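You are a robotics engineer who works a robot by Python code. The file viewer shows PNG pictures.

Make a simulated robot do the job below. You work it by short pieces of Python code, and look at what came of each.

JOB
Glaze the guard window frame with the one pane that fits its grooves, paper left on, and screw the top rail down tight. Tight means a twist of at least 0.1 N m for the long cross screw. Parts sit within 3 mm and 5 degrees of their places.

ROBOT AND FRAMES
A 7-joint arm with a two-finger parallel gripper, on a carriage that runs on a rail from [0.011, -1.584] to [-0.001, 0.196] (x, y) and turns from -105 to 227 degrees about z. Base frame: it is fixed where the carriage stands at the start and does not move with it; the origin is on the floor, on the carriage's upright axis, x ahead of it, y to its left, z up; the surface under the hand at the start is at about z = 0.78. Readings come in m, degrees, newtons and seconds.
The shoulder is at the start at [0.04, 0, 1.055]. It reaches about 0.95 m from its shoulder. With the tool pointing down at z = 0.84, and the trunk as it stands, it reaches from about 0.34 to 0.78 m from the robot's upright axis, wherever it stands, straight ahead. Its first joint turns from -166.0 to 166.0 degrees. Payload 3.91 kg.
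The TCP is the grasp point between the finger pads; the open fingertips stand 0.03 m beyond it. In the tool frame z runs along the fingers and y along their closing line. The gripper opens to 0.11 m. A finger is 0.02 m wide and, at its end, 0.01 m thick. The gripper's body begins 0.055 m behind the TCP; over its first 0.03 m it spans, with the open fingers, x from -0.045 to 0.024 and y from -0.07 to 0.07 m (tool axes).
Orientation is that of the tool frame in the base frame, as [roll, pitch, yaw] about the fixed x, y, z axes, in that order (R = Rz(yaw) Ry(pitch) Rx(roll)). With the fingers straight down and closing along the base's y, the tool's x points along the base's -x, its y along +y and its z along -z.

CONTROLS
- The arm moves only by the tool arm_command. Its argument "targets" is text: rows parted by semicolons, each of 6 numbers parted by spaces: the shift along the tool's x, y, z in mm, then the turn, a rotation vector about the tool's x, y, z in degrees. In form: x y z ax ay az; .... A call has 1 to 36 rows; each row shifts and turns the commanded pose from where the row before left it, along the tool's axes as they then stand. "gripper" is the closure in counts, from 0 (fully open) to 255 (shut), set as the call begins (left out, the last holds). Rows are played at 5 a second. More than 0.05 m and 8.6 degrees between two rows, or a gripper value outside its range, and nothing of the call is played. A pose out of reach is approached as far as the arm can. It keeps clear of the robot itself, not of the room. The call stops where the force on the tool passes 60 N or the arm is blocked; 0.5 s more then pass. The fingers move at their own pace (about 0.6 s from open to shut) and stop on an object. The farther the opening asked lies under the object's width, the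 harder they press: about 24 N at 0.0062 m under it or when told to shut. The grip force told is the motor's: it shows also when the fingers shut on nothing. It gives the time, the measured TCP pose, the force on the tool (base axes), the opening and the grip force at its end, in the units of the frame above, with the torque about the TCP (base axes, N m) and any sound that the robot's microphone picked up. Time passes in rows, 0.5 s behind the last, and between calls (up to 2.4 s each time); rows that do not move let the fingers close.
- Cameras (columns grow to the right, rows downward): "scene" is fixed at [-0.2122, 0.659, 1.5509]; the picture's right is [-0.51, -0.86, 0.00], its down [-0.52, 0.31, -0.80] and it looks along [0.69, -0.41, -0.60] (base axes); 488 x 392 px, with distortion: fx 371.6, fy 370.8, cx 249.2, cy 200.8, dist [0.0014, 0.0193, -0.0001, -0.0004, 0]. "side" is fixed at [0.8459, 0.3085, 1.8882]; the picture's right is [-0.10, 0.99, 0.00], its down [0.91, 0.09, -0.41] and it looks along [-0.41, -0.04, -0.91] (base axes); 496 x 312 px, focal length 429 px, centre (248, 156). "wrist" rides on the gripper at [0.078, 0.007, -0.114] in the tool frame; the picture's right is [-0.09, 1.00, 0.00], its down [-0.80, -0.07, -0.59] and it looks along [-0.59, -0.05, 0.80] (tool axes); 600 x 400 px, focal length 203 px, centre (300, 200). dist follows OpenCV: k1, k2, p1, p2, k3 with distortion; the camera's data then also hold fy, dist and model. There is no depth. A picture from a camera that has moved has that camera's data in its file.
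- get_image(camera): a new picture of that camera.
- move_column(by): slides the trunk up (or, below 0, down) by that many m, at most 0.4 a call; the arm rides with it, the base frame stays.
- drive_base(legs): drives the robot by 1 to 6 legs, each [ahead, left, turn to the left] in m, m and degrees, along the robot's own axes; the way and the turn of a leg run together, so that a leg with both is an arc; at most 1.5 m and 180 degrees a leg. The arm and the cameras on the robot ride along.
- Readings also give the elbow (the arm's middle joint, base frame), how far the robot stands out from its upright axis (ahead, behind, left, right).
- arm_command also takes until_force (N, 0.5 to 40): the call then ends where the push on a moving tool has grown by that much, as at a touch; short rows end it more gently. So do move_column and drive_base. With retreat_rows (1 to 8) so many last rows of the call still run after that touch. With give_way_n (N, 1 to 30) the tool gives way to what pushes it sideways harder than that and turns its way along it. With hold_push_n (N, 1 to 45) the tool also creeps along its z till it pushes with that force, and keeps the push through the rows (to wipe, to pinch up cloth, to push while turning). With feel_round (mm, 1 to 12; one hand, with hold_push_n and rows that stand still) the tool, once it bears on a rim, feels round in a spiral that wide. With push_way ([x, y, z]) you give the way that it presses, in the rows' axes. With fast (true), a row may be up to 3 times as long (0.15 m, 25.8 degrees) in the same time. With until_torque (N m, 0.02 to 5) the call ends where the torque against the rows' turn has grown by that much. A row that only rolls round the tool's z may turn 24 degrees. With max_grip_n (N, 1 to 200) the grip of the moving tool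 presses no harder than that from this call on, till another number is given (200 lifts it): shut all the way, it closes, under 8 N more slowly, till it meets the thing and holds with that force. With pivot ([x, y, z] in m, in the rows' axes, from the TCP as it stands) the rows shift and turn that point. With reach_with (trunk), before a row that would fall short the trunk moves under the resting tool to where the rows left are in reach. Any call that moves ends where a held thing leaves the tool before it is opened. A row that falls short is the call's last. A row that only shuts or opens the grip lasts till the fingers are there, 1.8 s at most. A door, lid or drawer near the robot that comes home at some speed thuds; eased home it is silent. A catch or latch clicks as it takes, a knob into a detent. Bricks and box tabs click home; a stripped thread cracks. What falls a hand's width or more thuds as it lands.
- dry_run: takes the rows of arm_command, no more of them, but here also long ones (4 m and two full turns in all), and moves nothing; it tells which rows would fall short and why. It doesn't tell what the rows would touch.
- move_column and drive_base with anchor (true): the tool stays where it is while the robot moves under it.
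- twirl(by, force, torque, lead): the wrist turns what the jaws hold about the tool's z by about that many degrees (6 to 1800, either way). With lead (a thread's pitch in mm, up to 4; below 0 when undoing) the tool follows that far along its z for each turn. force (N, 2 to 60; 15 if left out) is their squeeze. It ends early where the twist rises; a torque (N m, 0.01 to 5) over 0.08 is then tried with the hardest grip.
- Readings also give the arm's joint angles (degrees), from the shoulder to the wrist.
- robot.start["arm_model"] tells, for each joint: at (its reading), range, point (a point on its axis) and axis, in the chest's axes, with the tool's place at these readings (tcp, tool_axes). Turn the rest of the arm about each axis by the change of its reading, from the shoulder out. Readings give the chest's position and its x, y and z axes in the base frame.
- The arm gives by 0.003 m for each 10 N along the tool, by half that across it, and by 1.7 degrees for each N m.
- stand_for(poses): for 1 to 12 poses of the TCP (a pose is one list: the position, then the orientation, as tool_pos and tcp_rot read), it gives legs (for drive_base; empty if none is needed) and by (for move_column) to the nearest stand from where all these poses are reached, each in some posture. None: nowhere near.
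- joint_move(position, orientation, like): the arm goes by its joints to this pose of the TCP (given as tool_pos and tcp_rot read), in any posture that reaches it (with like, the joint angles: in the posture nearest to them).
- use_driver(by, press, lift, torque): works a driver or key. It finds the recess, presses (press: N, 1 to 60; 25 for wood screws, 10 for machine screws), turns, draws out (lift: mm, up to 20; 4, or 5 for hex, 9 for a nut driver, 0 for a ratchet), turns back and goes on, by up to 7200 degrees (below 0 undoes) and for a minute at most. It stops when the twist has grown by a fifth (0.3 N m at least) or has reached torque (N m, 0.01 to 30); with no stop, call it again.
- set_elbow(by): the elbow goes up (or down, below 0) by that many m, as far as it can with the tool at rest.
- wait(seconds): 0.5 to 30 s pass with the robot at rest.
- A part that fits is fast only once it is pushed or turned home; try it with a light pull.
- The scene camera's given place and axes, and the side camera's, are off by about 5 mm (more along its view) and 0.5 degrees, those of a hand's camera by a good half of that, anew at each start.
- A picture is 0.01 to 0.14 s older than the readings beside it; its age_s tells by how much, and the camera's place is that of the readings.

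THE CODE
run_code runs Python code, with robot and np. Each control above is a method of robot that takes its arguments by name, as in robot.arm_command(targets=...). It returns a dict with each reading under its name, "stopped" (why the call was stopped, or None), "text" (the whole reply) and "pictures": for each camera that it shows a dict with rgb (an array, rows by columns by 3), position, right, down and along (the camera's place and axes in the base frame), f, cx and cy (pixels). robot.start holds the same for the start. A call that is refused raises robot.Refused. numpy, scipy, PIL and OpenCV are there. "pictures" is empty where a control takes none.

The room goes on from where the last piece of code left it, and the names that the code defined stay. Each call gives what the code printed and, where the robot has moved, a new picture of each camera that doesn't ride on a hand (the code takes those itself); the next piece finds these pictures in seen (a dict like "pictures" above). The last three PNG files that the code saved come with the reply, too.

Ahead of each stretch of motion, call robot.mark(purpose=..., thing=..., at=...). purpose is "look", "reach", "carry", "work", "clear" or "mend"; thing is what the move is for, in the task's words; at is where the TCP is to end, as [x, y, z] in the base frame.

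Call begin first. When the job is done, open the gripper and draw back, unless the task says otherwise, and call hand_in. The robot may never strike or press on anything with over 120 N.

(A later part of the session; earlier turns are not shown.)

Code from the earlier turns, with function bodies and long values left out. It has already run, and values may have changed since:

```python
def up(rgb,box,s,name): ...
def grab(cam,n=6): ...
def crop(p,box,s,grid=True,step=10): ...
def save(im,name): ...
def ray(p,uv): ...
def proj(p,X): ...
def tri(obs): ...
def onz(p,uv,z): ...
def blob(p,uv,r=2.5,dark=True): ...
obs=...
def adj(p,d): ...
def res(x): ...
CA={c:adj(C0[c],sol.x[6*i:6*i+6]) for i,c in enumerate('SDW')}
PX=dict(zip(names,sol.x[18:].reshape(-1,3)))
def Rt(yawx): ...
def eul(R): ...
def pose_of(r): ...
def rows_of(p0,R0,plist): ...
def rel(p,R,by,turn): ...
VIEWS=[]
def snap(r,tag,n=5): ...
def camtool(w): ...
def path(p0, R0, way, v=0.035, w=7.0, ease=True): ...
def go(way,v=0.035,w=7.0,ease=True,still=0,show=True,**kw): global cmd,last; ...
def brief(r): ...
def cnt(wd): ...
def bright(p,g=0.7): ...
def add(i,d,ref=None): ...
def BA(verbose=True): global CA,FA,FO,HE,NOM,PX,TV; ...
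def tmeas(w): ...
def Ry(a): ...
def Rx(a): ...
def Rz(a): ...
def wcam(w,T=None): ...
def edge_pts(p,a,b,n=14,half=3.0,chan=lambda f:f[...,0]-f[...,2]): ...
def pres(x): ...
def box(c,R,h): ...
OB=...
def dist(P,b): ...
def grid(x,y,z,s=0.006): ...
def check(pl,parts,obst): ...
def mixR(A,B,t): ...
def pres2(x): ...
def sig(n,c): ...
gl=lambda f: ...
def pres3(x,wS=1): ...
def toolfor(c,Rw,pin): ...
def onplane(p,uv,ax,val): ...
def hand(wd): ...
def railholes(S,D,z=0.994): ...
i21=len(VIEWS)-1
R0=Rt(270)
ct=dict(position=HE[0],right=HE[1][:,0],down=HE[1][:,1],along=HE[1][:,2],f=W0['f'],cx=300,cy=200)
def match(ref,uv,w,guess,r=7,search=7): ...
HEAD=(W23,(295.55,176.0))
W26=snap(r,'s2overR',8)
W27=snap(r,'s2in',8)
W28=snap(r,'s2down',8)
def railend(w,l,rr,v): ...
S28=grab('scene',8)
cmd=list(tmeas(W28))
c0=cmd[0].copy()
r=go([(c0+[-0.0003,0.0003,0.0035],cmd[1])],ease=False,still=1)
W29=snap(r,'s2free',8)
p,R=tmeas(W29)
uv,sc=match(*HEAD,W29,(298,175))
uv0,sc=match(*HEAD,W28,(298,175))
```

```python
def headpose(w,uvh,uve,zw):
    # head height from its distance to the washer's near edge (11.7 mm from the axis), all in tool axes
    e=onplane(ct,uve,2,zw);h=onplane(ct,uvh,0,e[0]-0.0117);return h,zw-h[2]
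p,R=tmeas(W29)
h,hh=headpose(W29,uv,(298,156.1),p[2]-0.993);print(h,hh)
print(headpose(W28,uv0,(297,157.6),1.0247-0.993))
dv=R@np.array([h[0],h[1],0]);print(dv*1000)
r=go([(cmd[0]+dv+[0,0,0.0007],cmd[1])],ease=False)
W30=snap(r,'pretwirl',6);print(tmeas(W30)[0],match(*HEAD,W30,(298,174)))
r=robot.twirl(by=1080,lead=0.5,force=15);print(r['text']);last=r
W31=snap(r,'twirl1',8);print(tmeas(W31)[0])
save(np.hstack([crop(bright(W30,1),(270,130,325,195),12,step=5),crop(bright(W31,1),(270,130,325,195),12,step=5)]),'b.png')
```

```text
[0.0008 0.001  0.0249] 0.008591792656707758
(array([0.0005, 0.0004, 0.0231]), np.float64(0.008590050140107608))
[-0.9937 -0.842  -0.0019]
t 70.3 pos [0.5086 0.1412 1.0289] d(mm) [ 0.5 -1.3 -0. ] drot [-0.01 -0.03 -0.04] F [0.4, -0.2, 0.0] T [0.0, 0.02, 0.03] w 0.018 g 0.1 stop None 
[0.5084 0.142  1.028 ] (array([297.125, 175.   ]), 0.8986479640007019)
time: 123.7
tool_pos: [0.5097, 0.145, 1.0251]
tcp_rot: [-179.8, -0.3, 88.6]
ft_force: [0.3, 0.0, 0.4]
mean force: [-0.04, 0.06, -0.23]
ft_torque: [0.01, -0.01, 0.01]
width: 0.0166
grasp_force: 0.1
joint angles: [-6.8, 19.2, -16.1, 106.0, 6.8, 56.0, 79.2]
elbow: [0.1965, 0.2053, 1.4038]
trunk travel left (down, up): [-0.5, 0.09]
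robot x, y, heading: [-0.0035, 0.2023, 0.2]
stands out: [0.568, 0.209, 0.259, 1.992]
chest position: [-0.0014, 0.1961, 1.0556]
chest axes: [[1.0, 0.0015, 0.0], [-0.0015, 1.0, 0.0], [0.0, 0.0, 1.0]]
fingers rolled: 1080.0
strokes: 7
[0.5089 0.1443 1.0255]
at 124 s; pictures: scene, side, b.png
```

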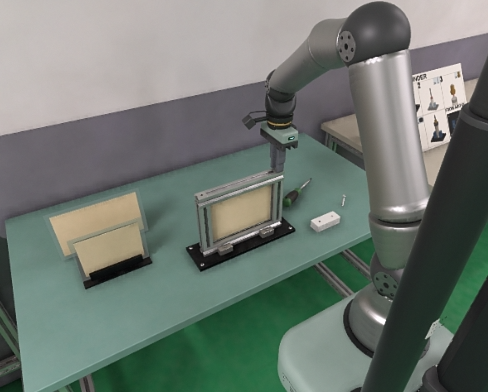

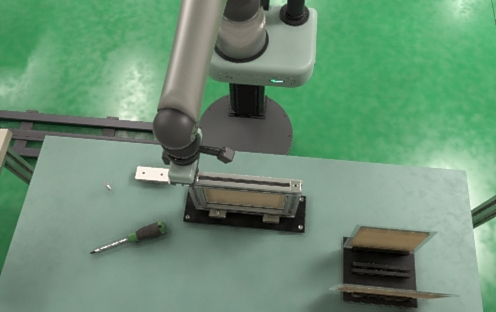

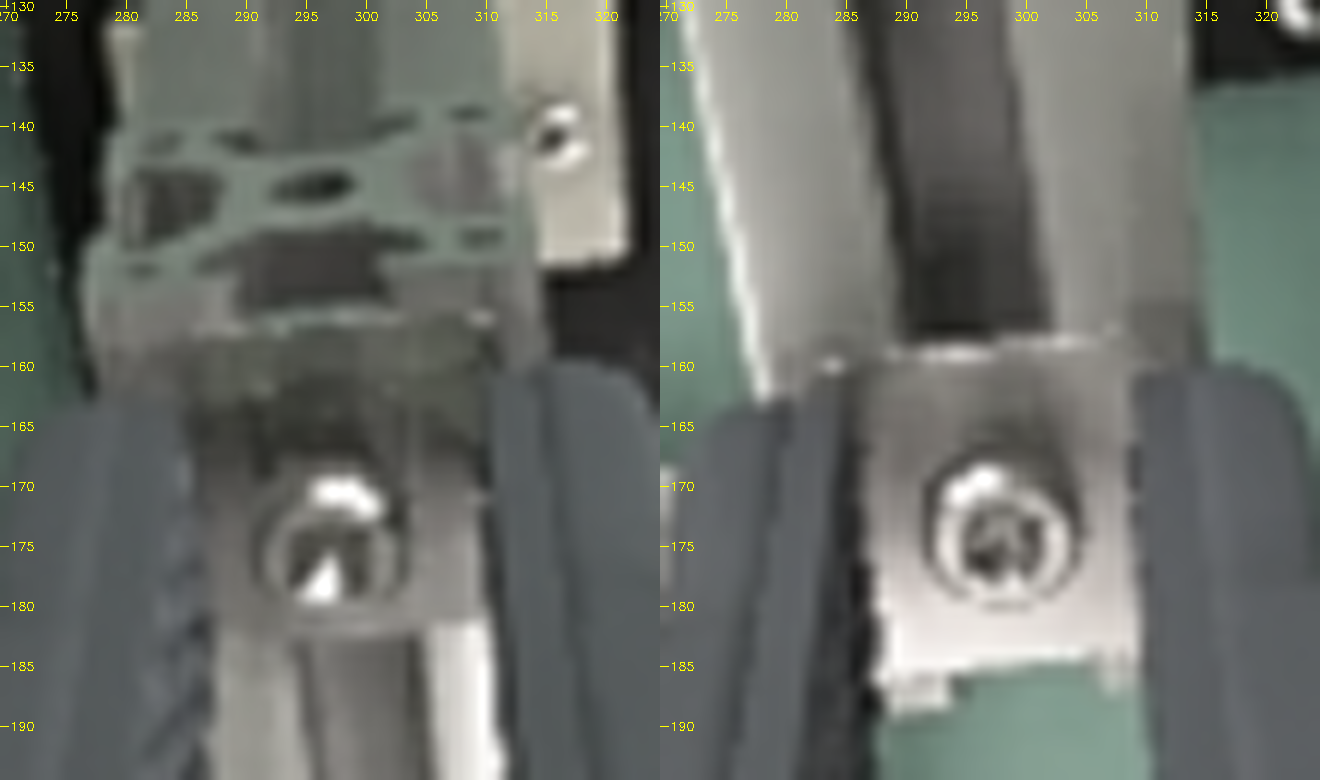

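```python
def hh2(w,uvh,e1,e2,zw=0.993):
    p,R=tmeas(w);z=p[2]-zw
    a=onplane(ct,e1,2,z);b=onplane(ct,e2,2,z);m=(a+b)/2;h=onplane(ct,uvh,0,m[0]);print('washer',np.round((a-b)[0]*1000,1),'centre',m*1000,'head',h*1000,'height',(z-h[2])*1000)
hh2(W30,(297.1,175),(296.5,156.6),(298.5,182.3))
hh2(W31,(297.8,173.5),(296.5,158.7),(298.8,184.7))
S31=grab('scene',10);D31=grab('side',10)
save(crop(bright(W31,1),(280,150,320,195),24,step=5),'b.png')
a=blob(S31,obs['hL']['S'],2);b=blob(D31,obs['hL']['D'],2);print(a,b,obs['hL'],tri([(CA['S'],a),(CA['D'],b)]))
save(crop(bright(W31),(0,0,600,400),2,step=50),'a.png')
```

```text
washer 23.4 centre [-0.1413 -0.2818 34.982 ] head [-0.1413 -0.5855 26.8822] height 8.099760313774073
washer 23.7 centre [-0.8786 -0.2127 32.5302] head [-0.8786 -0.123  30.4931] height 2.037115148135815
(201.24, 194.58) (295.13, 185.23) {'S': (201.47, 194.45), 'D': (295.02, 185.27)} (array([0.5064, 0.3736, 0.9924]), [array([ 0.1, -0. ]), array([0.1, 0.1])])
at 124 s; pictures: b.png, a.png
```

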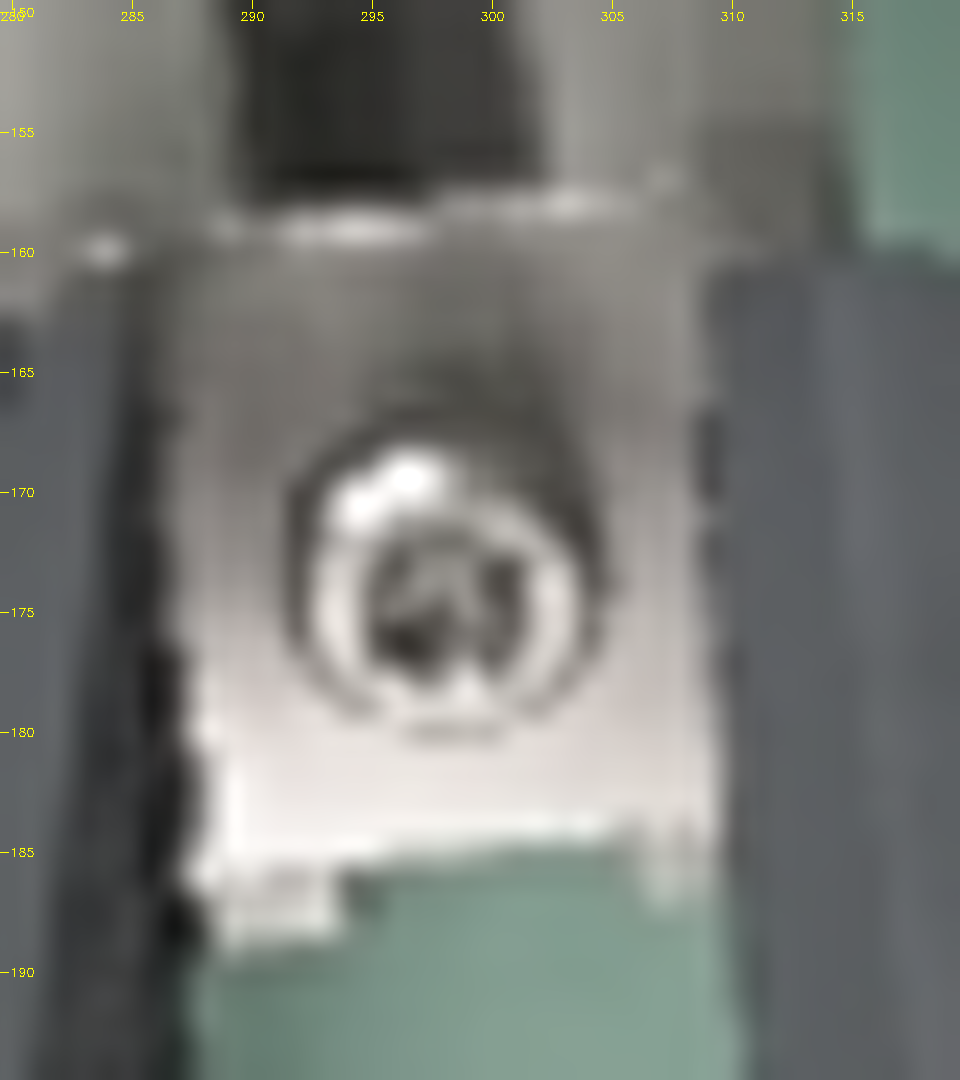

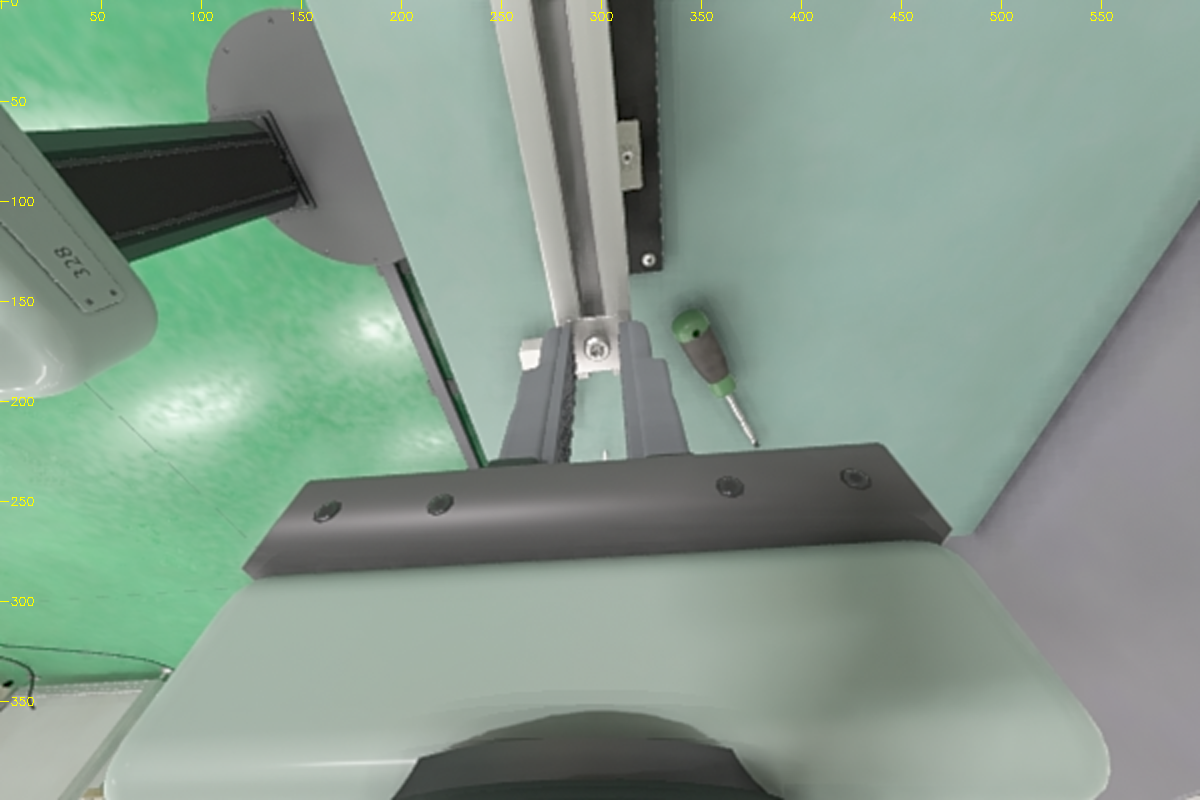

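```python
cmd=list(tmeas(W31));c0=cmd[0].copy()
s1=(PX['s1h']+PX['s1b'])/2
R1=Rt(180)
way=[(c0+[0,-0.003,0.022],cmd[1]),([0.503,0.06,1.04],Rt(120)),([0.499,-0.075,0.96],Rt(168)),([0.499,s1[1],0.89],R1)]
pl=path(cmd[0],cmd[1],way,0.028);check(pl[1:],hand(0.026),{k:OB[k] for k in('top','postR','table')})
robot.mark(purpose='reach',thing='second long cross screw',at=[float(s1[0]),float(s1[1]),0.846])
r=go(way,v=0.028,gripper=cnt(0.022),still=1)
W32=snap(r,'overs1',8);i32=len(VIEWS)-1;print(tmeas(W32)[0])
c=wcam(W32);print(proj(c,PX['s1h']),proj(c,PX['s1b']),proj(c,PX['hA']),proj(c,PX['hB']))
save(crop(bright(W32),(0,0,600,400),2,step=50),'a.png')
u,v=proj(c,PX['s1h']).astype(int)
save(crop(bright(W32,1),(u-25,v-35,u+25,v+20),20,step=5),'b.png')
```

```text
fing {'top': 23, 'postR': 53, 'table': 81}
body {'top': 102, 'postR': 130, 'table': 167}
cam {'top': 140, 'postR': 169, 'table': 211}
t 127.8 pos [ 0.4962 -0.1133  0.8897] d(mm) [-2.8  2.7 -0.3] drot [-0.1  0.2  0. ] F [0.1, -0.8, 1.3] T [0.01, -0.03, 0.01] w 0.0217 g 0.1 stop None 
[ 0.4974 -0.1139  0.8899]
[294.6353 142.0881] [295.5982 127.1877] [396.7293  69.8645] [459.7625  62.7031]
at 128 s; pictures: scene, side, a.png, b.png
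```

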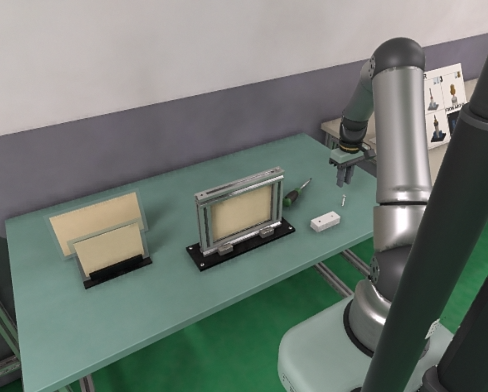

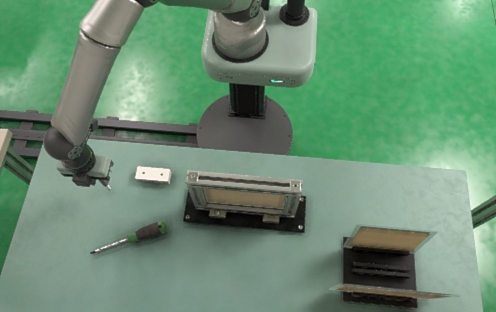

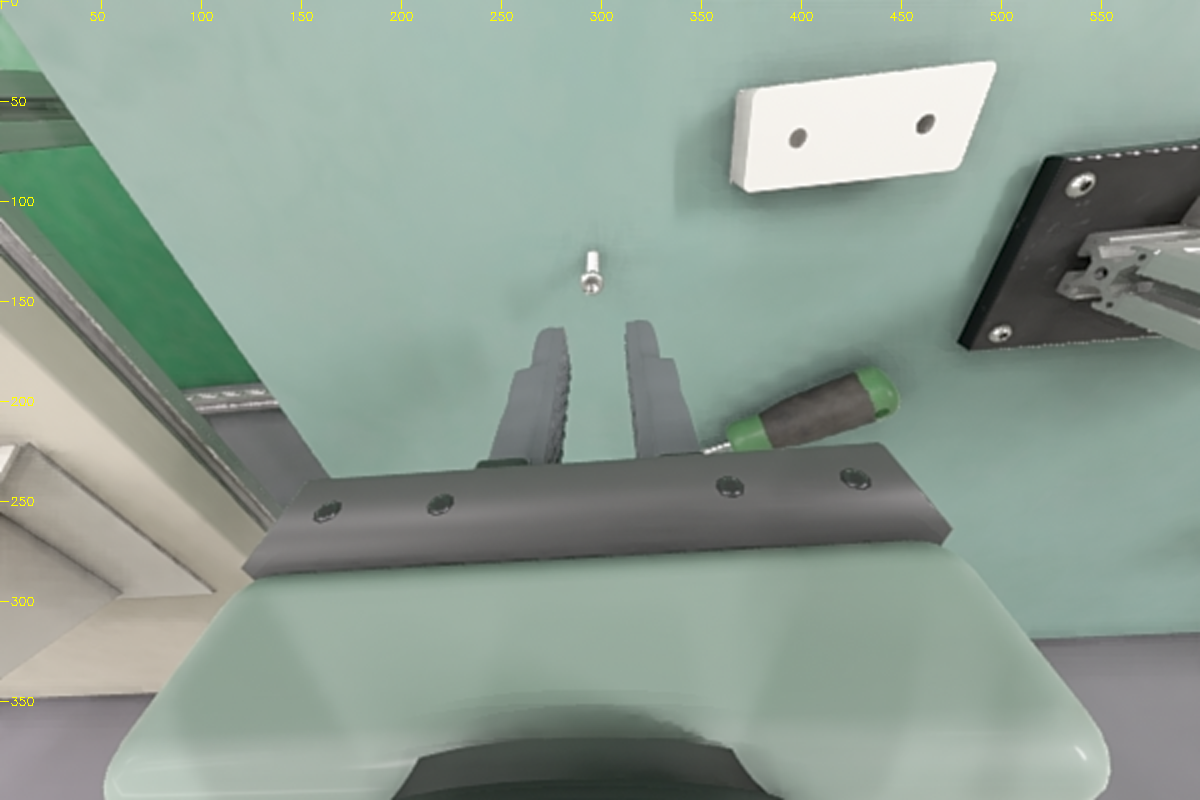

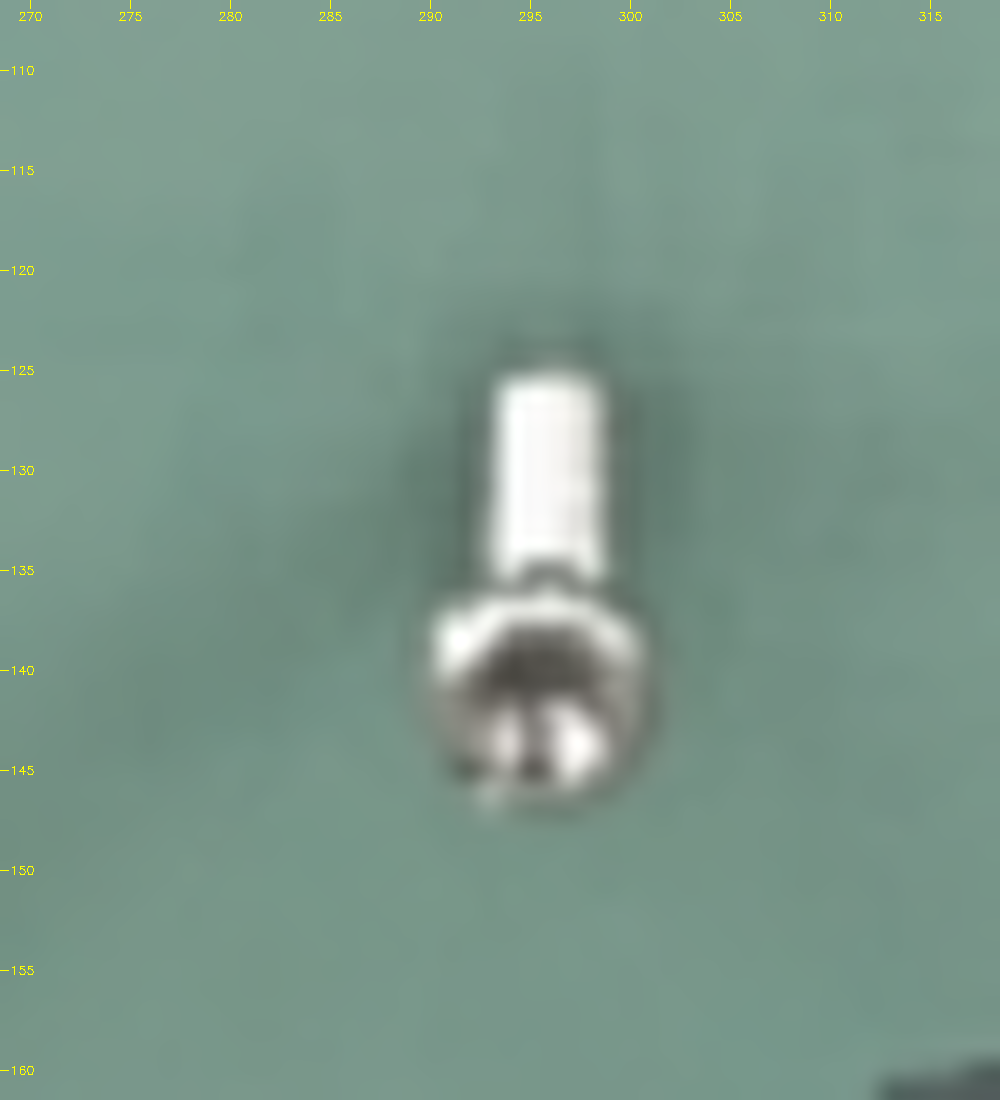

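```python
c=wcam(W32);p,R=tmeas(W32)
s1=onz(c,(295.5,141.3),0.8207);print(s1,onz(c,(295.9,127.5),0.7798))
G1=np.array([s1[0],s1[1],0.847])
cmd=[p.copy(),R.copy()]
r=go([(G1+[0.002,0,0.016],R1),(G1,R1)],v=0.009,gripper=cnt(0.02),still=1)
W33=snap(r,'ats1',8);p,R=tmeas(W33);print(p)
print('target px',proj(ct,[0,0,p[2]-0.8207]))
save(crop(bright(W33,1),(275,140,320,195),20,step=5),'b.png')
```

```text
[ 0.4863 -0.1154  0.8207] [ 0.4863 -0.1156  0.7798]
t 129.6 pos [ 0.4888 -0.1169  0.8466] d(mm) [ 2.5 -1.5 -0.4] drot [-0.2  0.1  0. ] F [0.4, -0.5, 0.1] T [0.01, 0.0, 0.01] w 0.0195 g 0.0 stop None 
[ 0.4884 -0.1175  0.8469]
target px [297.8274 175.2149]
at 130 s; pictures: scene, side, b.png
```

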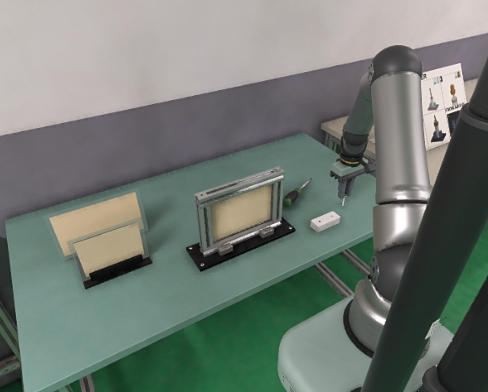

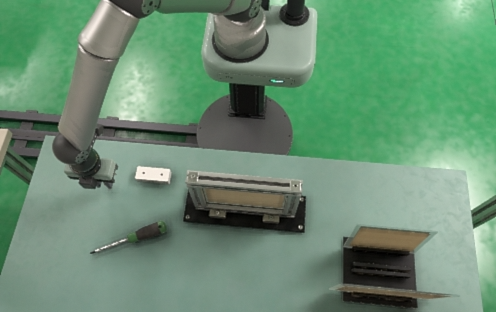

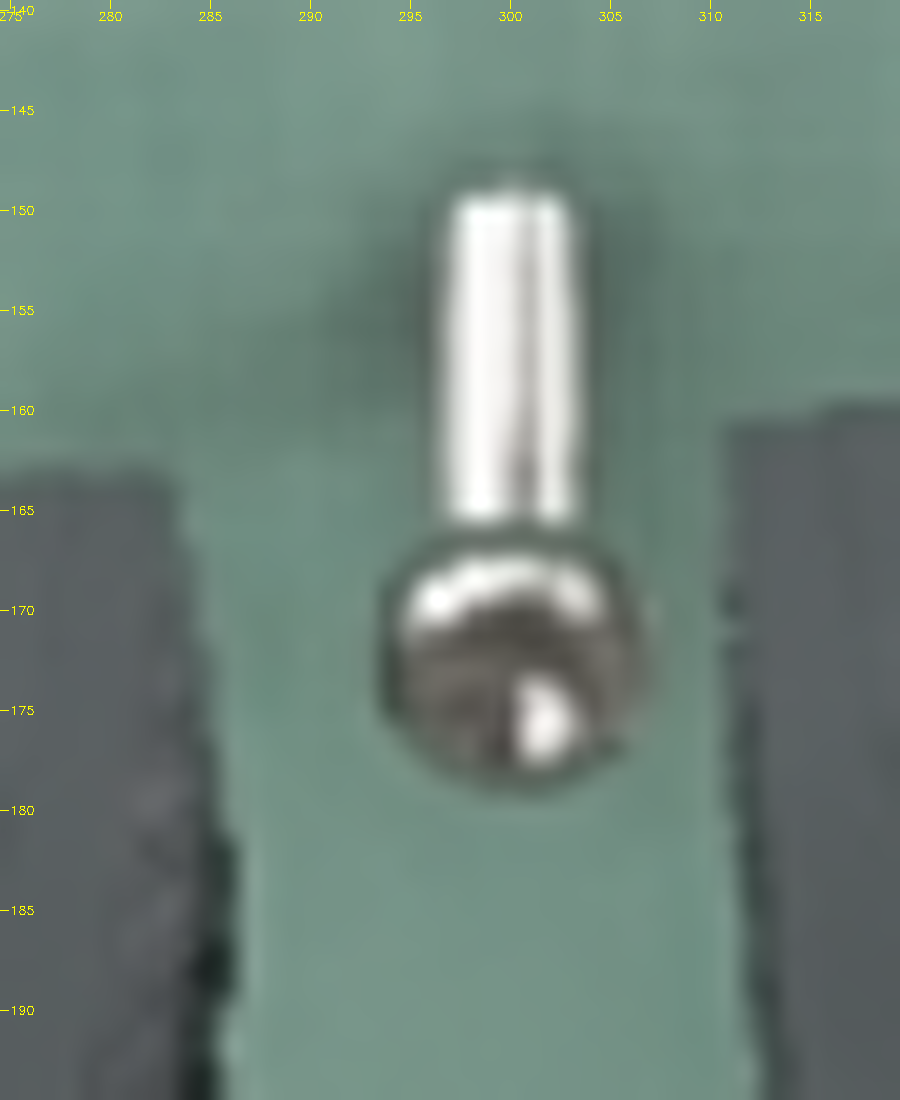

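```python
HEAD1=(W33,(300.2,172.7))
h=onplane(ct,HEAD1[1],2,p[2]-0.8207);dv=R@np.array([h[0],h[1],0]);print(h,dv)
r=go([(cmd[0]+dv*0.9,cmd[1])],ease=False,still=1)
W34=snap(r,'ats1b',8);p,R=tmeas(W34);print(p)
uv,sc=match(*HEAD1,W34,proj(ct,[0,0,0.026]));h=onplane(ct,uv,2,p[2]-0.8207);print(uv,sc,'head in tool',h)
ims=[crop(bright(W34,1),(275,135,320,195),14,step=5)]
if abs(h[1])<0.0009 and abs(h[0])<0.0012 and sc>0.8:
    r=go([(cmd[0],cmd[1])],ease=False,still=2,gripper=255)
    W35=snap(r,'grip1',8);print(tmeas(W35)[0]);ims.append(crop(bright(W35,1),(275,135,320,195),14,step=5))
save(np.hstack(ims),'b.png')
```

```text
[0.002  0.002  0.0262] [-0.002  0.002 -0.   ]
t 130.1 pos [ 0.488  -0.1154  0.8472] d(mm) [ 3.6 -1.9  0.2] drot [-0.2  0.1  0. ] F [0.6, 0.1, -0.1] T [-0.01, 0.0, 0.01] w 0.0195 g 0.2 stop None 
[ 0.4872 -0.1161  0.8477]
[299.2013 174.7232] 0.9490678906440735 head in tool [-0.0001  0.0011  0.027 ]
at 130 s; pictures: scene, side, b.png
```

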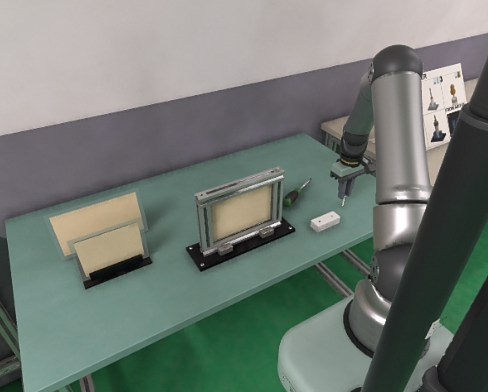

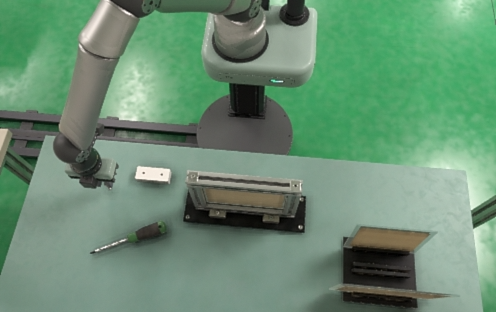

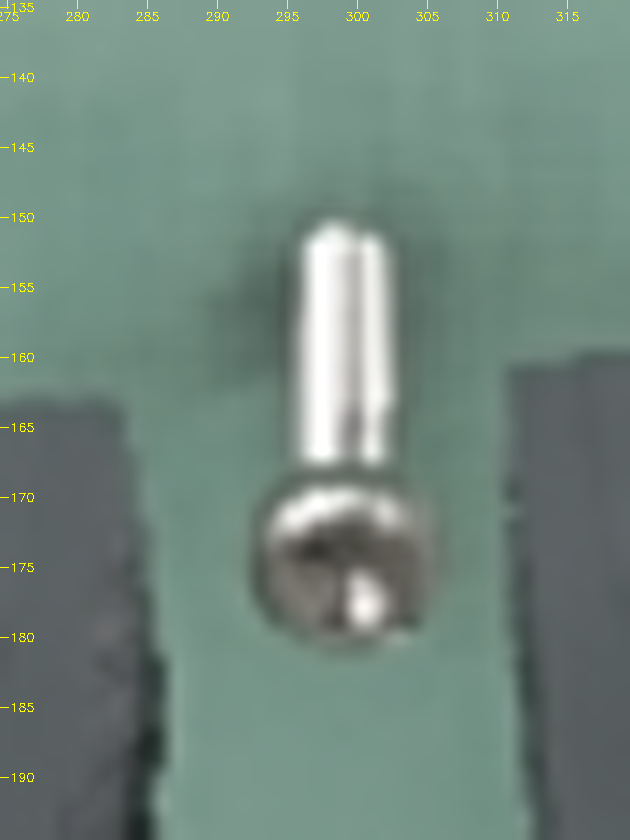

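```python
r=go([(cmd[0]+R@np.array([0,0.0007,0.0003]),cmd[1])],ease=False)
r=go([(cmd[0],cmd[1])],ease=False,still=2,gripper=255)
W35=snap(r,'grip1',8);print(tmeas(W35)[0],match(*HEAD1,W35,(298,175)))
save(crop(bright(W35,1),(275,140,320,195),20,step=5),'b.png')
```

```text
t 130.7 pos [ 0.4882 -0.1153  0.8473] d(mm) [ 3.8 -2.5  0.6] drot [-0.2  0.1  0. ] F [-0.1, -0.2, 0.4] T [0.0, -0.01, 0.04] w 0.0195 g 0.2 stop None 
t 131.7 pos [ 0.4881 -0.1153  0.8473] d(mm) [ 3.7 -2.5  0.6] drot [ 0.1 -0.1  0. ] F [0.1, -0.2, 0.1] T [0.01, 0.02, 0.0] w 0.0094 g 23.8 stop None 
[ 0.4871 -0.1149  0.847 ] (array([298.125, 174.25 ]), 0.8131982684135437)
at 132 s; pictures: scene, side, b.png
```

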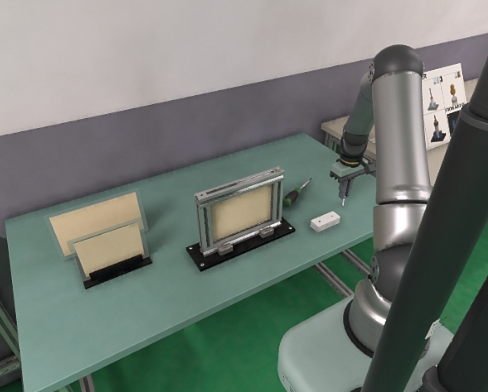

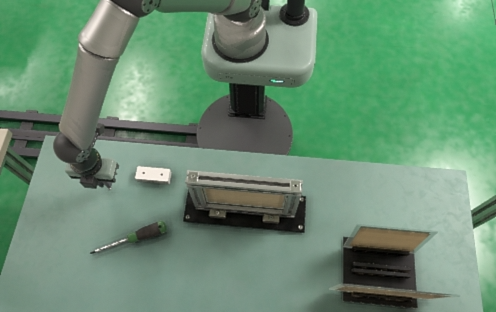

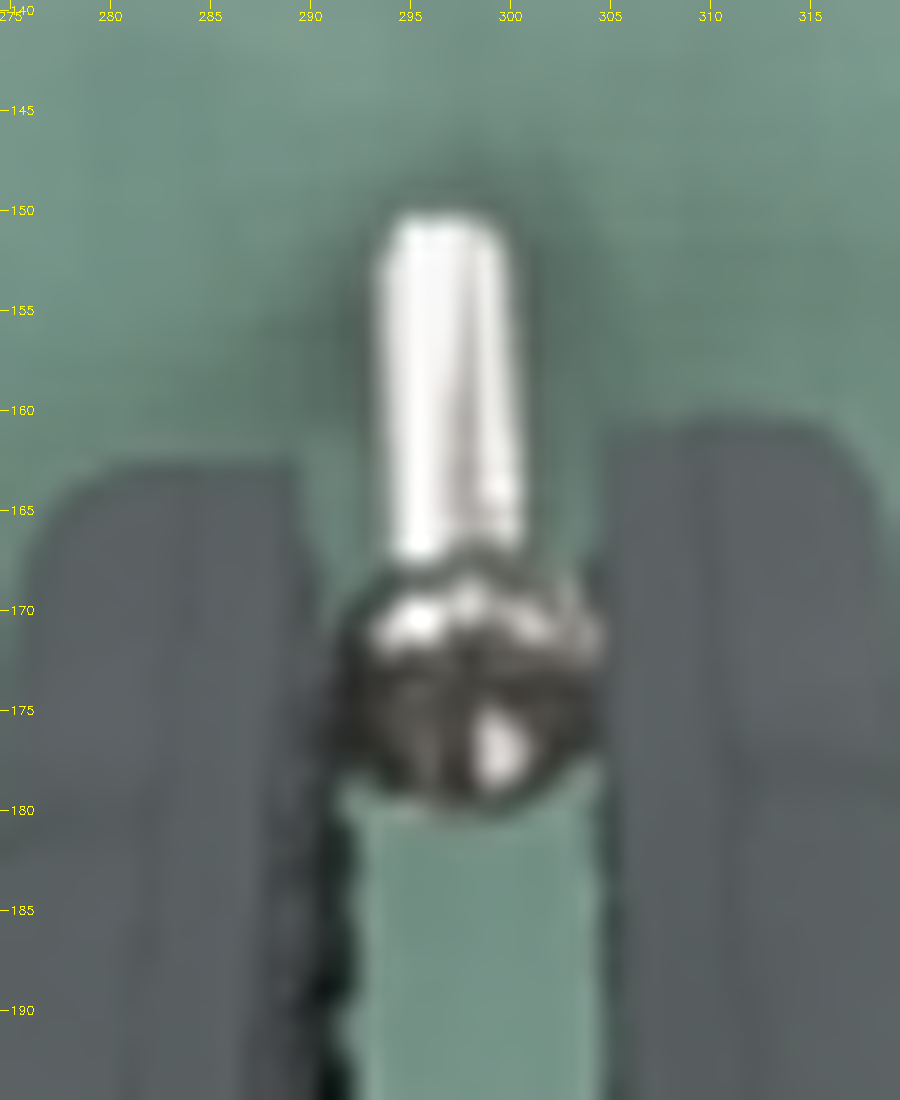

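```python
p,R=tmeas(W35);cmd=[p.copy(),R.copy()]
hL=np.array([0.5066,0.3737,0.9925])
way=[(p+[0,0.004,0.06],R1),([0.492,-0.04,1.03],Rt(200)),([0.50,0.10,1.095],Rt(230)),([0.505,0.30,1.092],Rt(266)),([hL[0]-0.0012,hL[1]-0.003,1.078],R0),([hL[0]-0.0012,hL[1],1.0665],R0)]
pl=path(cmd[0],cmd[1],way,0.028);sp=grid((-.003,.003),(-.003,.003),(0.02,0.068),0.003)
check(pl,dict(hand(0.01),screw=sp),{k:OB[k] for k in('top','postR','pane2')});print(len(pl))
robot.mark(purpose='carry',thing='second long cross screw',at=[float(hL[0]),float(hL[1]),1.027])
r=go(way,v=0.028,still=3)
W36=snap(r,'s1overL',8);p,R=tmeas(W36);print(p)
c=wcam(W36);print('hole px',proj(c,hL),'tip px',proj(ct,[0,-0.0015,0.0672]))
save(crop(bright(W36,1),(270,125,330,190),18,step=5),'b.png')
S36=grab('scene',8)
save(crop(bright(S36),(175,150,235,215),14),'a.png')
```

```text
fing {'top': 43, 'postR': 102, 'pane2': 64}
body {'top': 128, 'postR': 163, 'pane2': 149}
cam {'top': 172, 'postR': 229, 'pane2': 194}
screw {'top': 5, 'postR': 64, 'pane2': 26}
25
t 137.4 pos [0.5054 0.3727 1.0648] d(mm) [-0.  -1.  -1.7] drot [ 0.1 -0.4  0.1] F [0.9, 0.8, 0.1] T [-0.01, -0.03, -0.02] w 0.0094 g 24.3 stop None 
[0.5052 0.3721 1.0652]
hole px [297.1423 152.5373] tip px [296.4144 153.527 ]
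at 137 s; pictures: scene, side, b.png, a.png
```

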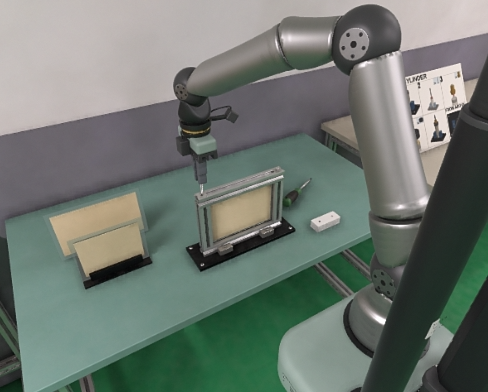

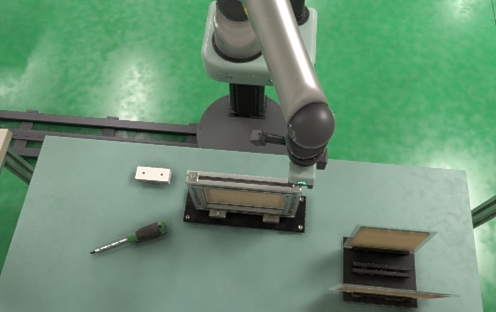

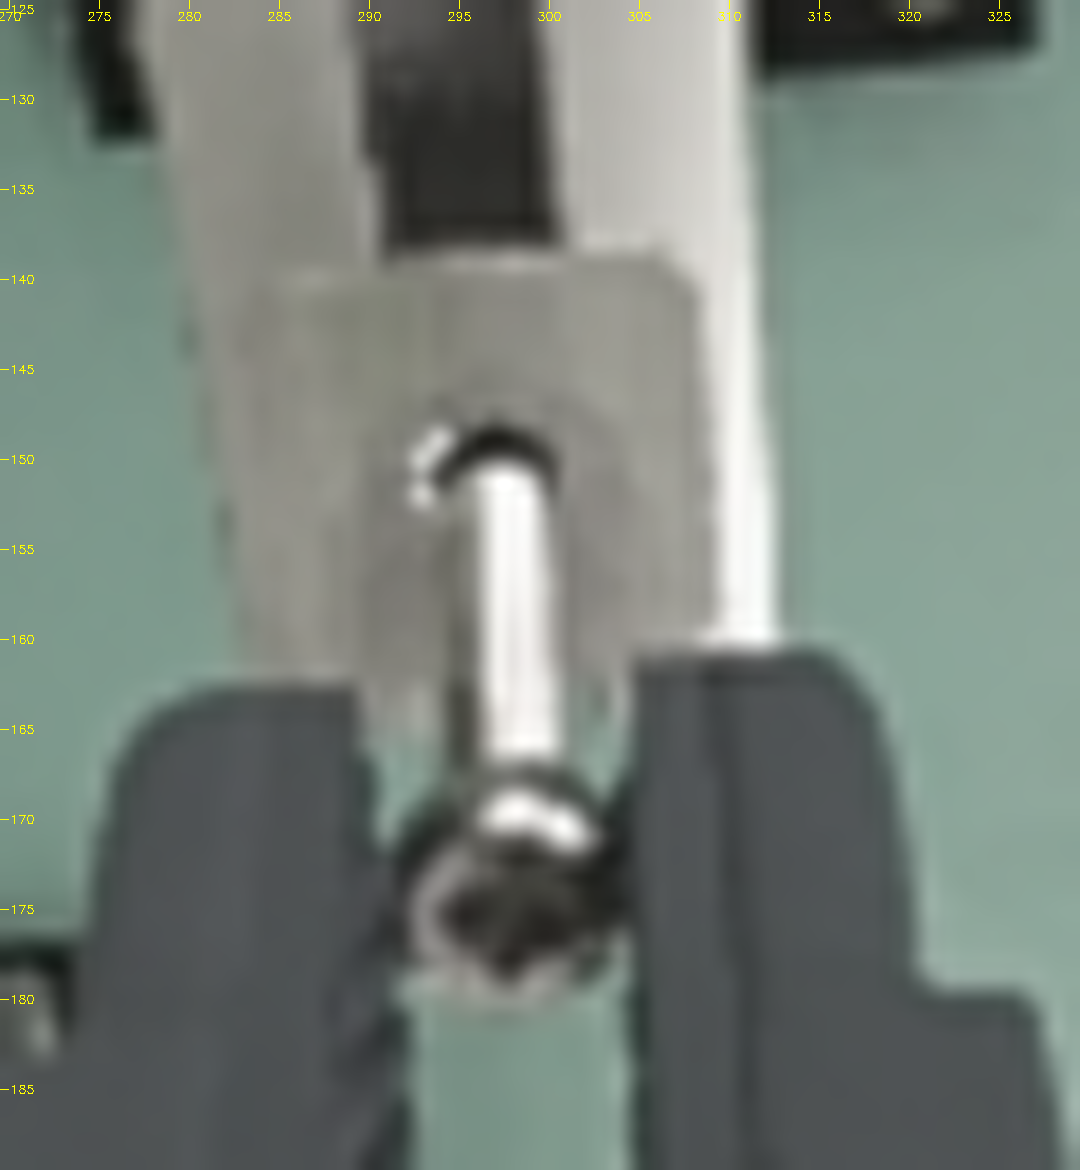

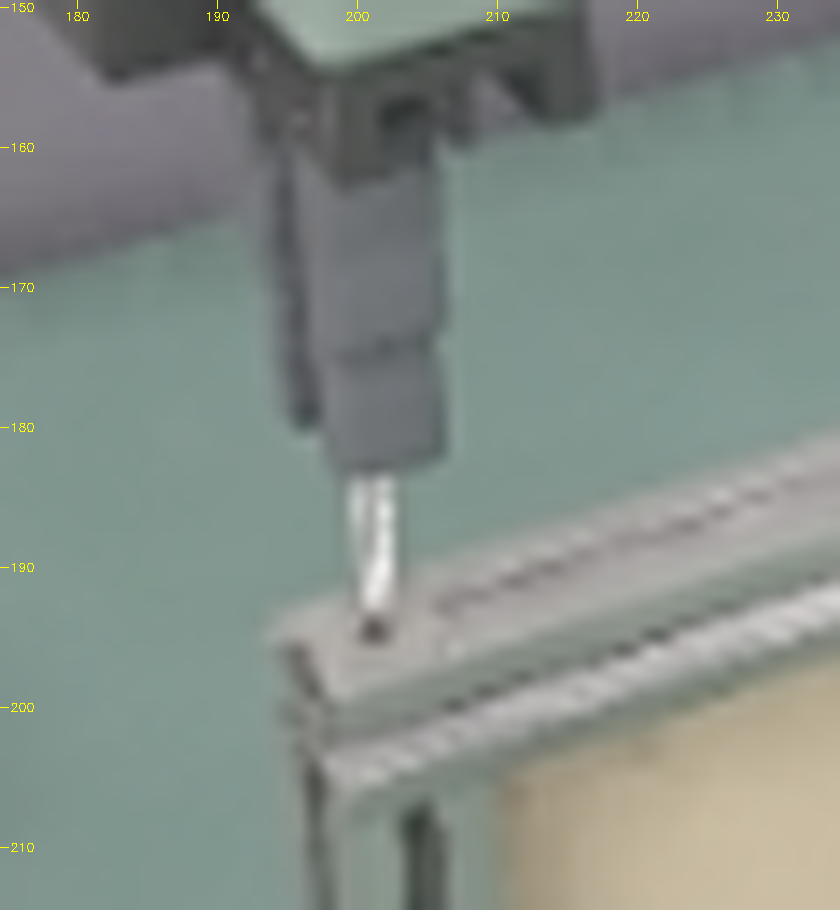

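```python
H=onplane(ct,(296.9,151.3),2,p[2]-0.993);T=onplane(ct,(296.8,152.6),2,0.0672);print(H,T)
dv=R@np.r_[(H-T)[:2],0];print(dv*1000,'hole world',p+R@H)
c0=cmd[0].copy()
r=go([(c0+dv+[0,0,-0.002],cmd[1]),(c0+dv+[0,0,-0.015],cmd[1])],v=0.002,ease=False,until_force=3)
W37=snap(r,'s1in',6);ims=[crop(bright(W37,1),(270,125,330,195),11,step=5)];print(tmeas(W37)[0])
if not r['stopped']:
    c0=cmd[0].copy()
    r=go([(c0+[0.0008,0.0002,-0.030],cmd[1])],v=0.002,ease=False,until_force=3.5);print(r['text'])
    W38=snap(r,'s1down',8);print(tmeas(W38)[0]);ims.append(crop(bright(W38,1),(270,125,330,195),11,step=5))
save(np.hstack(ims),'b.png')
```

```text
[ 0.     -0.0011  0.0722] [ 0.0009 -0.001   0.0672]
[0.0261 0.8374 0.002 ] hole world [0.5067 0.3722 0.993 ]
t 139.4 pos [0.5042 0.3744 1.0524] d(mm) [-1.2 -0.1  0.9] drot [ 0.1 -0.5 -0. ] F [-0.2, 0.1, -0.5] T [0.0, 0.01, -0.01] w 0.0094 g 23.7 stop None 
[0.5052 0.3746 1.0514]
t 142.8 pos [0.5076 0.3741 1.0241] d(mm) [0. 0. 0.] drot [0. 0. 0.] F [3.0, -1.1, -4.1] T [-0.07, -0.09, 0.02] w 0.0094 g 24.0 stop stopped in row 14: the force on the tool changed by as much as was asked; the commanded pose now lies on the row's line, as far along as the tool got 
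time: 142.8
tool_pos: [0.5076, 0.3741, 1.0241]
tcp_rot: [-179.4, 0.1, -90.1]
ft_force: [3.0, -1.1, -4.1]
ft_torque: [-0.07, -0.09, 0.02]
width: 0.0094
grasp_force: 24.0
joint angles: [-0.9, 23.4, 25.2, 101.1, -11.8, 57.5, -59.2]
elbow: [0.2184, 0.2135, 1.3908]
joints allow a turn about the tool's z of: [250.0, -150.0]
trunk travel left (down, up): [-0.5, 0.09]
robot x, y, heading: [-0.0035, 0.2023, 0.2]
stands out: [0.565, 0.209, 0.258, 1.992]
chest position: [-0.001, 0.196, 1.0555]
chest axes: [[1.0, 0.0015, -0.0004], [-0.0015, 1.0, 0.0001], [0.0004, -0.0001, 1.0]]
stopped in row 14: the force on the tool changed by as much as was asked; the commanded pose now lies on the row's line, as far along as the tool got
[0.507  0.3744 1.0251]
at 143 s; pictures: scene, side, b.png
```

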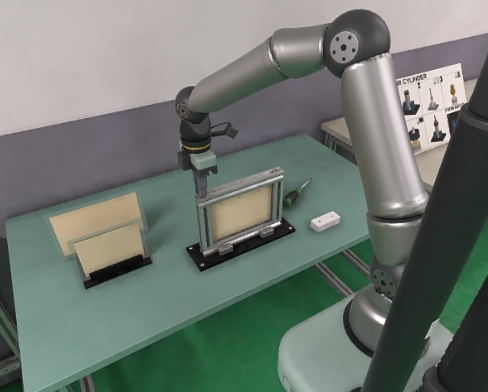

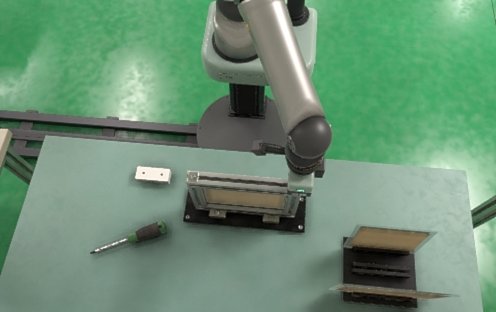

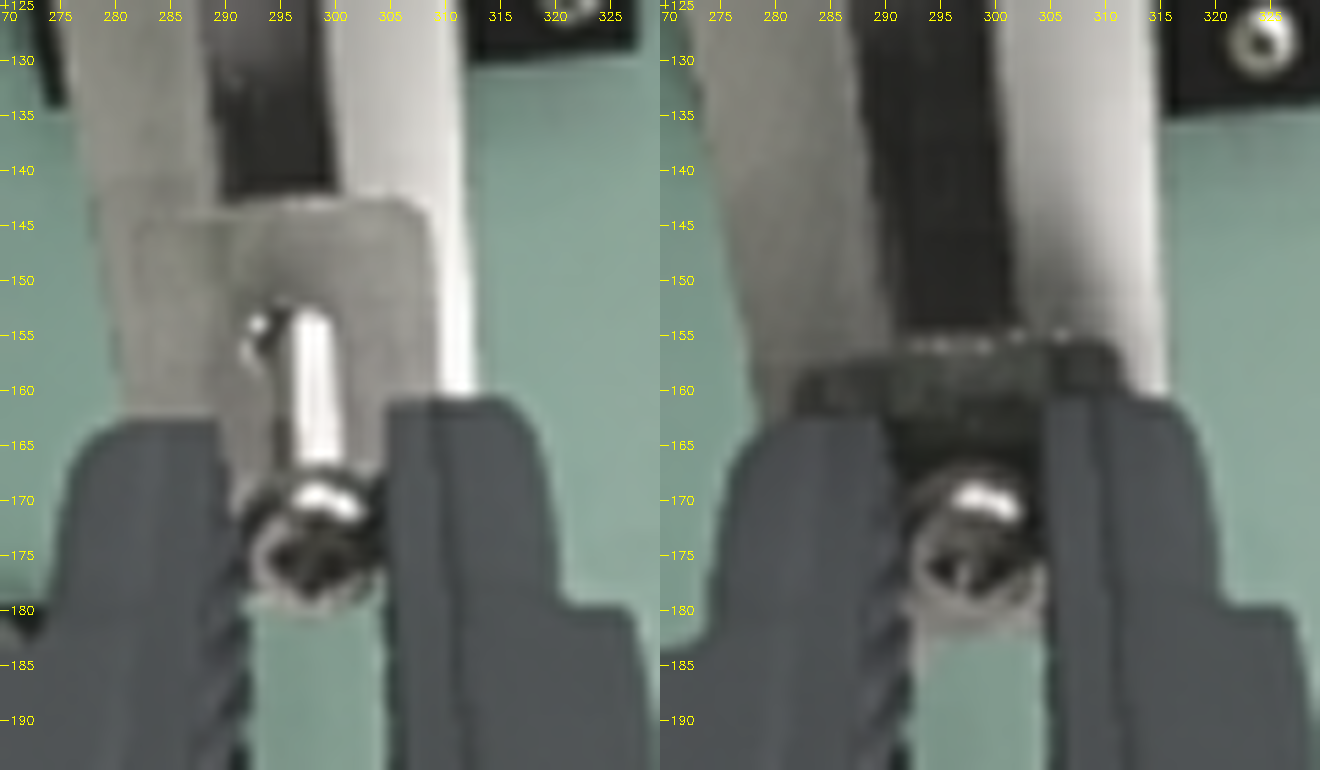

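```python
cmd=list(tmeas(W38));c0=cmd[0].copy()
robot.mark(purpose='work',thing='second long cross screw',at=[0.507,0.374,1.025])
r=go([(c0,cmd[1])],ease=False,gripper=cnt(0.018),show=False)
r=go([(c0+[0.0003,-0.0006,0.002],R0)],ease=False,still=1)
W39=snap(r,'s1free',8);p,R=tmeas(W39);print(p)
uv,sc=match(*HEAD,W39,(298,174),r=6);print(uv,sc)
save(crop(bright(W39,1),(275,145,320,195),22,step=5),'b.png')
```

```text
t 144.4 pos [0.5068 0.3738 1.0291] d(mm) [-0.5  0.   2. ] drot [-0.2  0.8  0.1] F [0.3, -0.3, -0.7] T [-0.01, 0.01, 0.01] w 0.0175 g 0.0 stop None 
[0.5066 0.3738 1.0289]
[297.   172.75] 0.8644388914108276
at 144 s; pictures: scene, side, b.png
```

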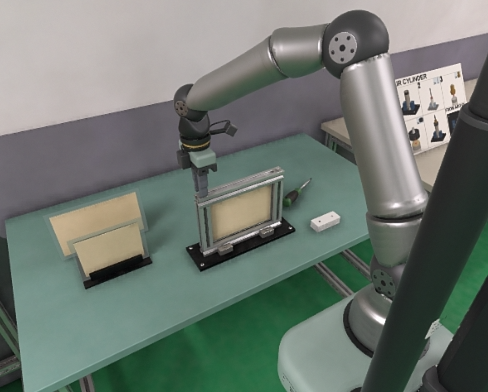

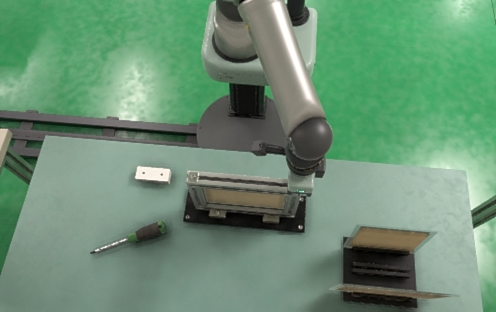

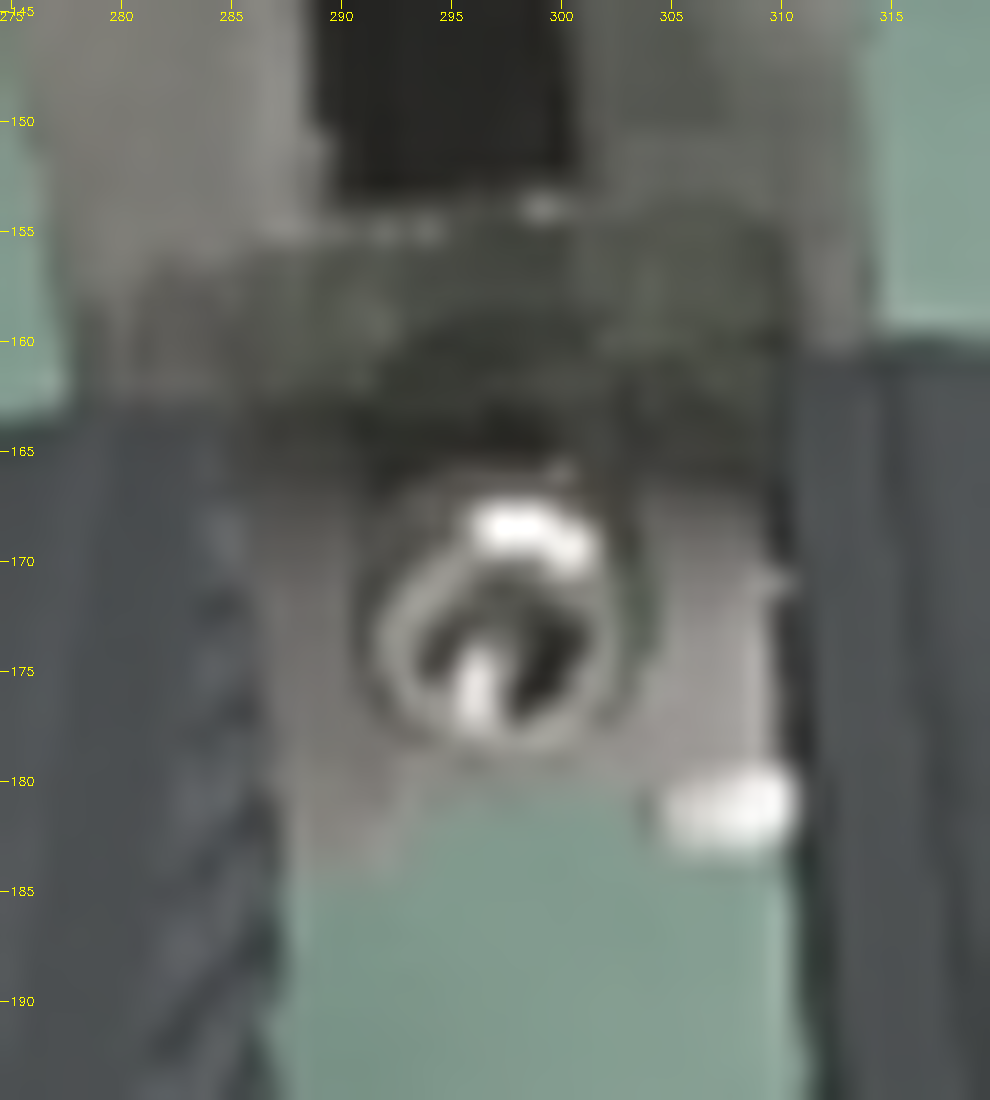

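```python
hh2(W39,(297,172.75),(295.5,154.6),(298,180.8))
r=go([(cmd[0]+[0.0006,0,-0.0018],cmd[1])],ease=False)
W40=snap(r,'pretwirlL',6);print(tmeas(W40)[0],match(*HEAD,W40,(298,174),r=6))
r=robot.twirl(by=1440,lead=0.4,force=15,torque=0.15);print(r['text']);last=r
W41=snap(r,'twirlL1',8);print(tmeas(W41)[0])
save(np.hstack([crop(bright(W40,1),(275,145,320,195),14,step=5),crop(bright(W41,1),(275,145,320,195),14,step=5)]),'b.png')
```

```text
washer 23.8 centre [ 0.9988 -0.7794 35.8895] head [ 0.9988 -0.564  28.4137] height 7.475832125732551
t 145.0 pos [0.5065 0.374  1.0287] d(mm) [-1.4  0.2  3.4] drot [-0.2  0.8  0.1] F [-0.1, -0.4, -0.1] T [0.0, -0.01, 0.02] w 0.0175 g 0.1 stop None 
[0.5068 0.3741 1.0287] (array([297.25 , 173.875]), 0.8752542734146118)
time: 209.3
tool_pos: [0.5082, 0.3739, 1.025]
tcp_rot: [-179.1, 0.6, -0.7]
ft_force: [0.0, 0.7, -0.3]
mean force: [-0.19, 0.13, 0.29]
ft_torque: [0.01, 0.0, 0.03]
width: 0.0165
grasp_force: 0.1
joint angles: [-64.4, 35.9, -61.5, 100.4, 35.5, 65.7, 172.4]
elbow: [0.1681, 0.3964, 1.3521]
trunk travel left (down, up): [-0.5, 0.09]
robot x, y, heading: [-0.0035, 0.2023, 0.2]
stands out: [0.614, 0.209, 0.272, 1.992]
chest position: [-0.0014, 0.1961, 1.0561]
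chest axes: [[1.0, 0.0015, 0.0], [-0.0015, 1.0, 0.0], [0.0, 0.0, 1.0]]
fingers rolled: 1350.0
strokes: 8
[0.5075 0.3738 1.025 ]
at 209 s; pictures: scene, side, b.png
```

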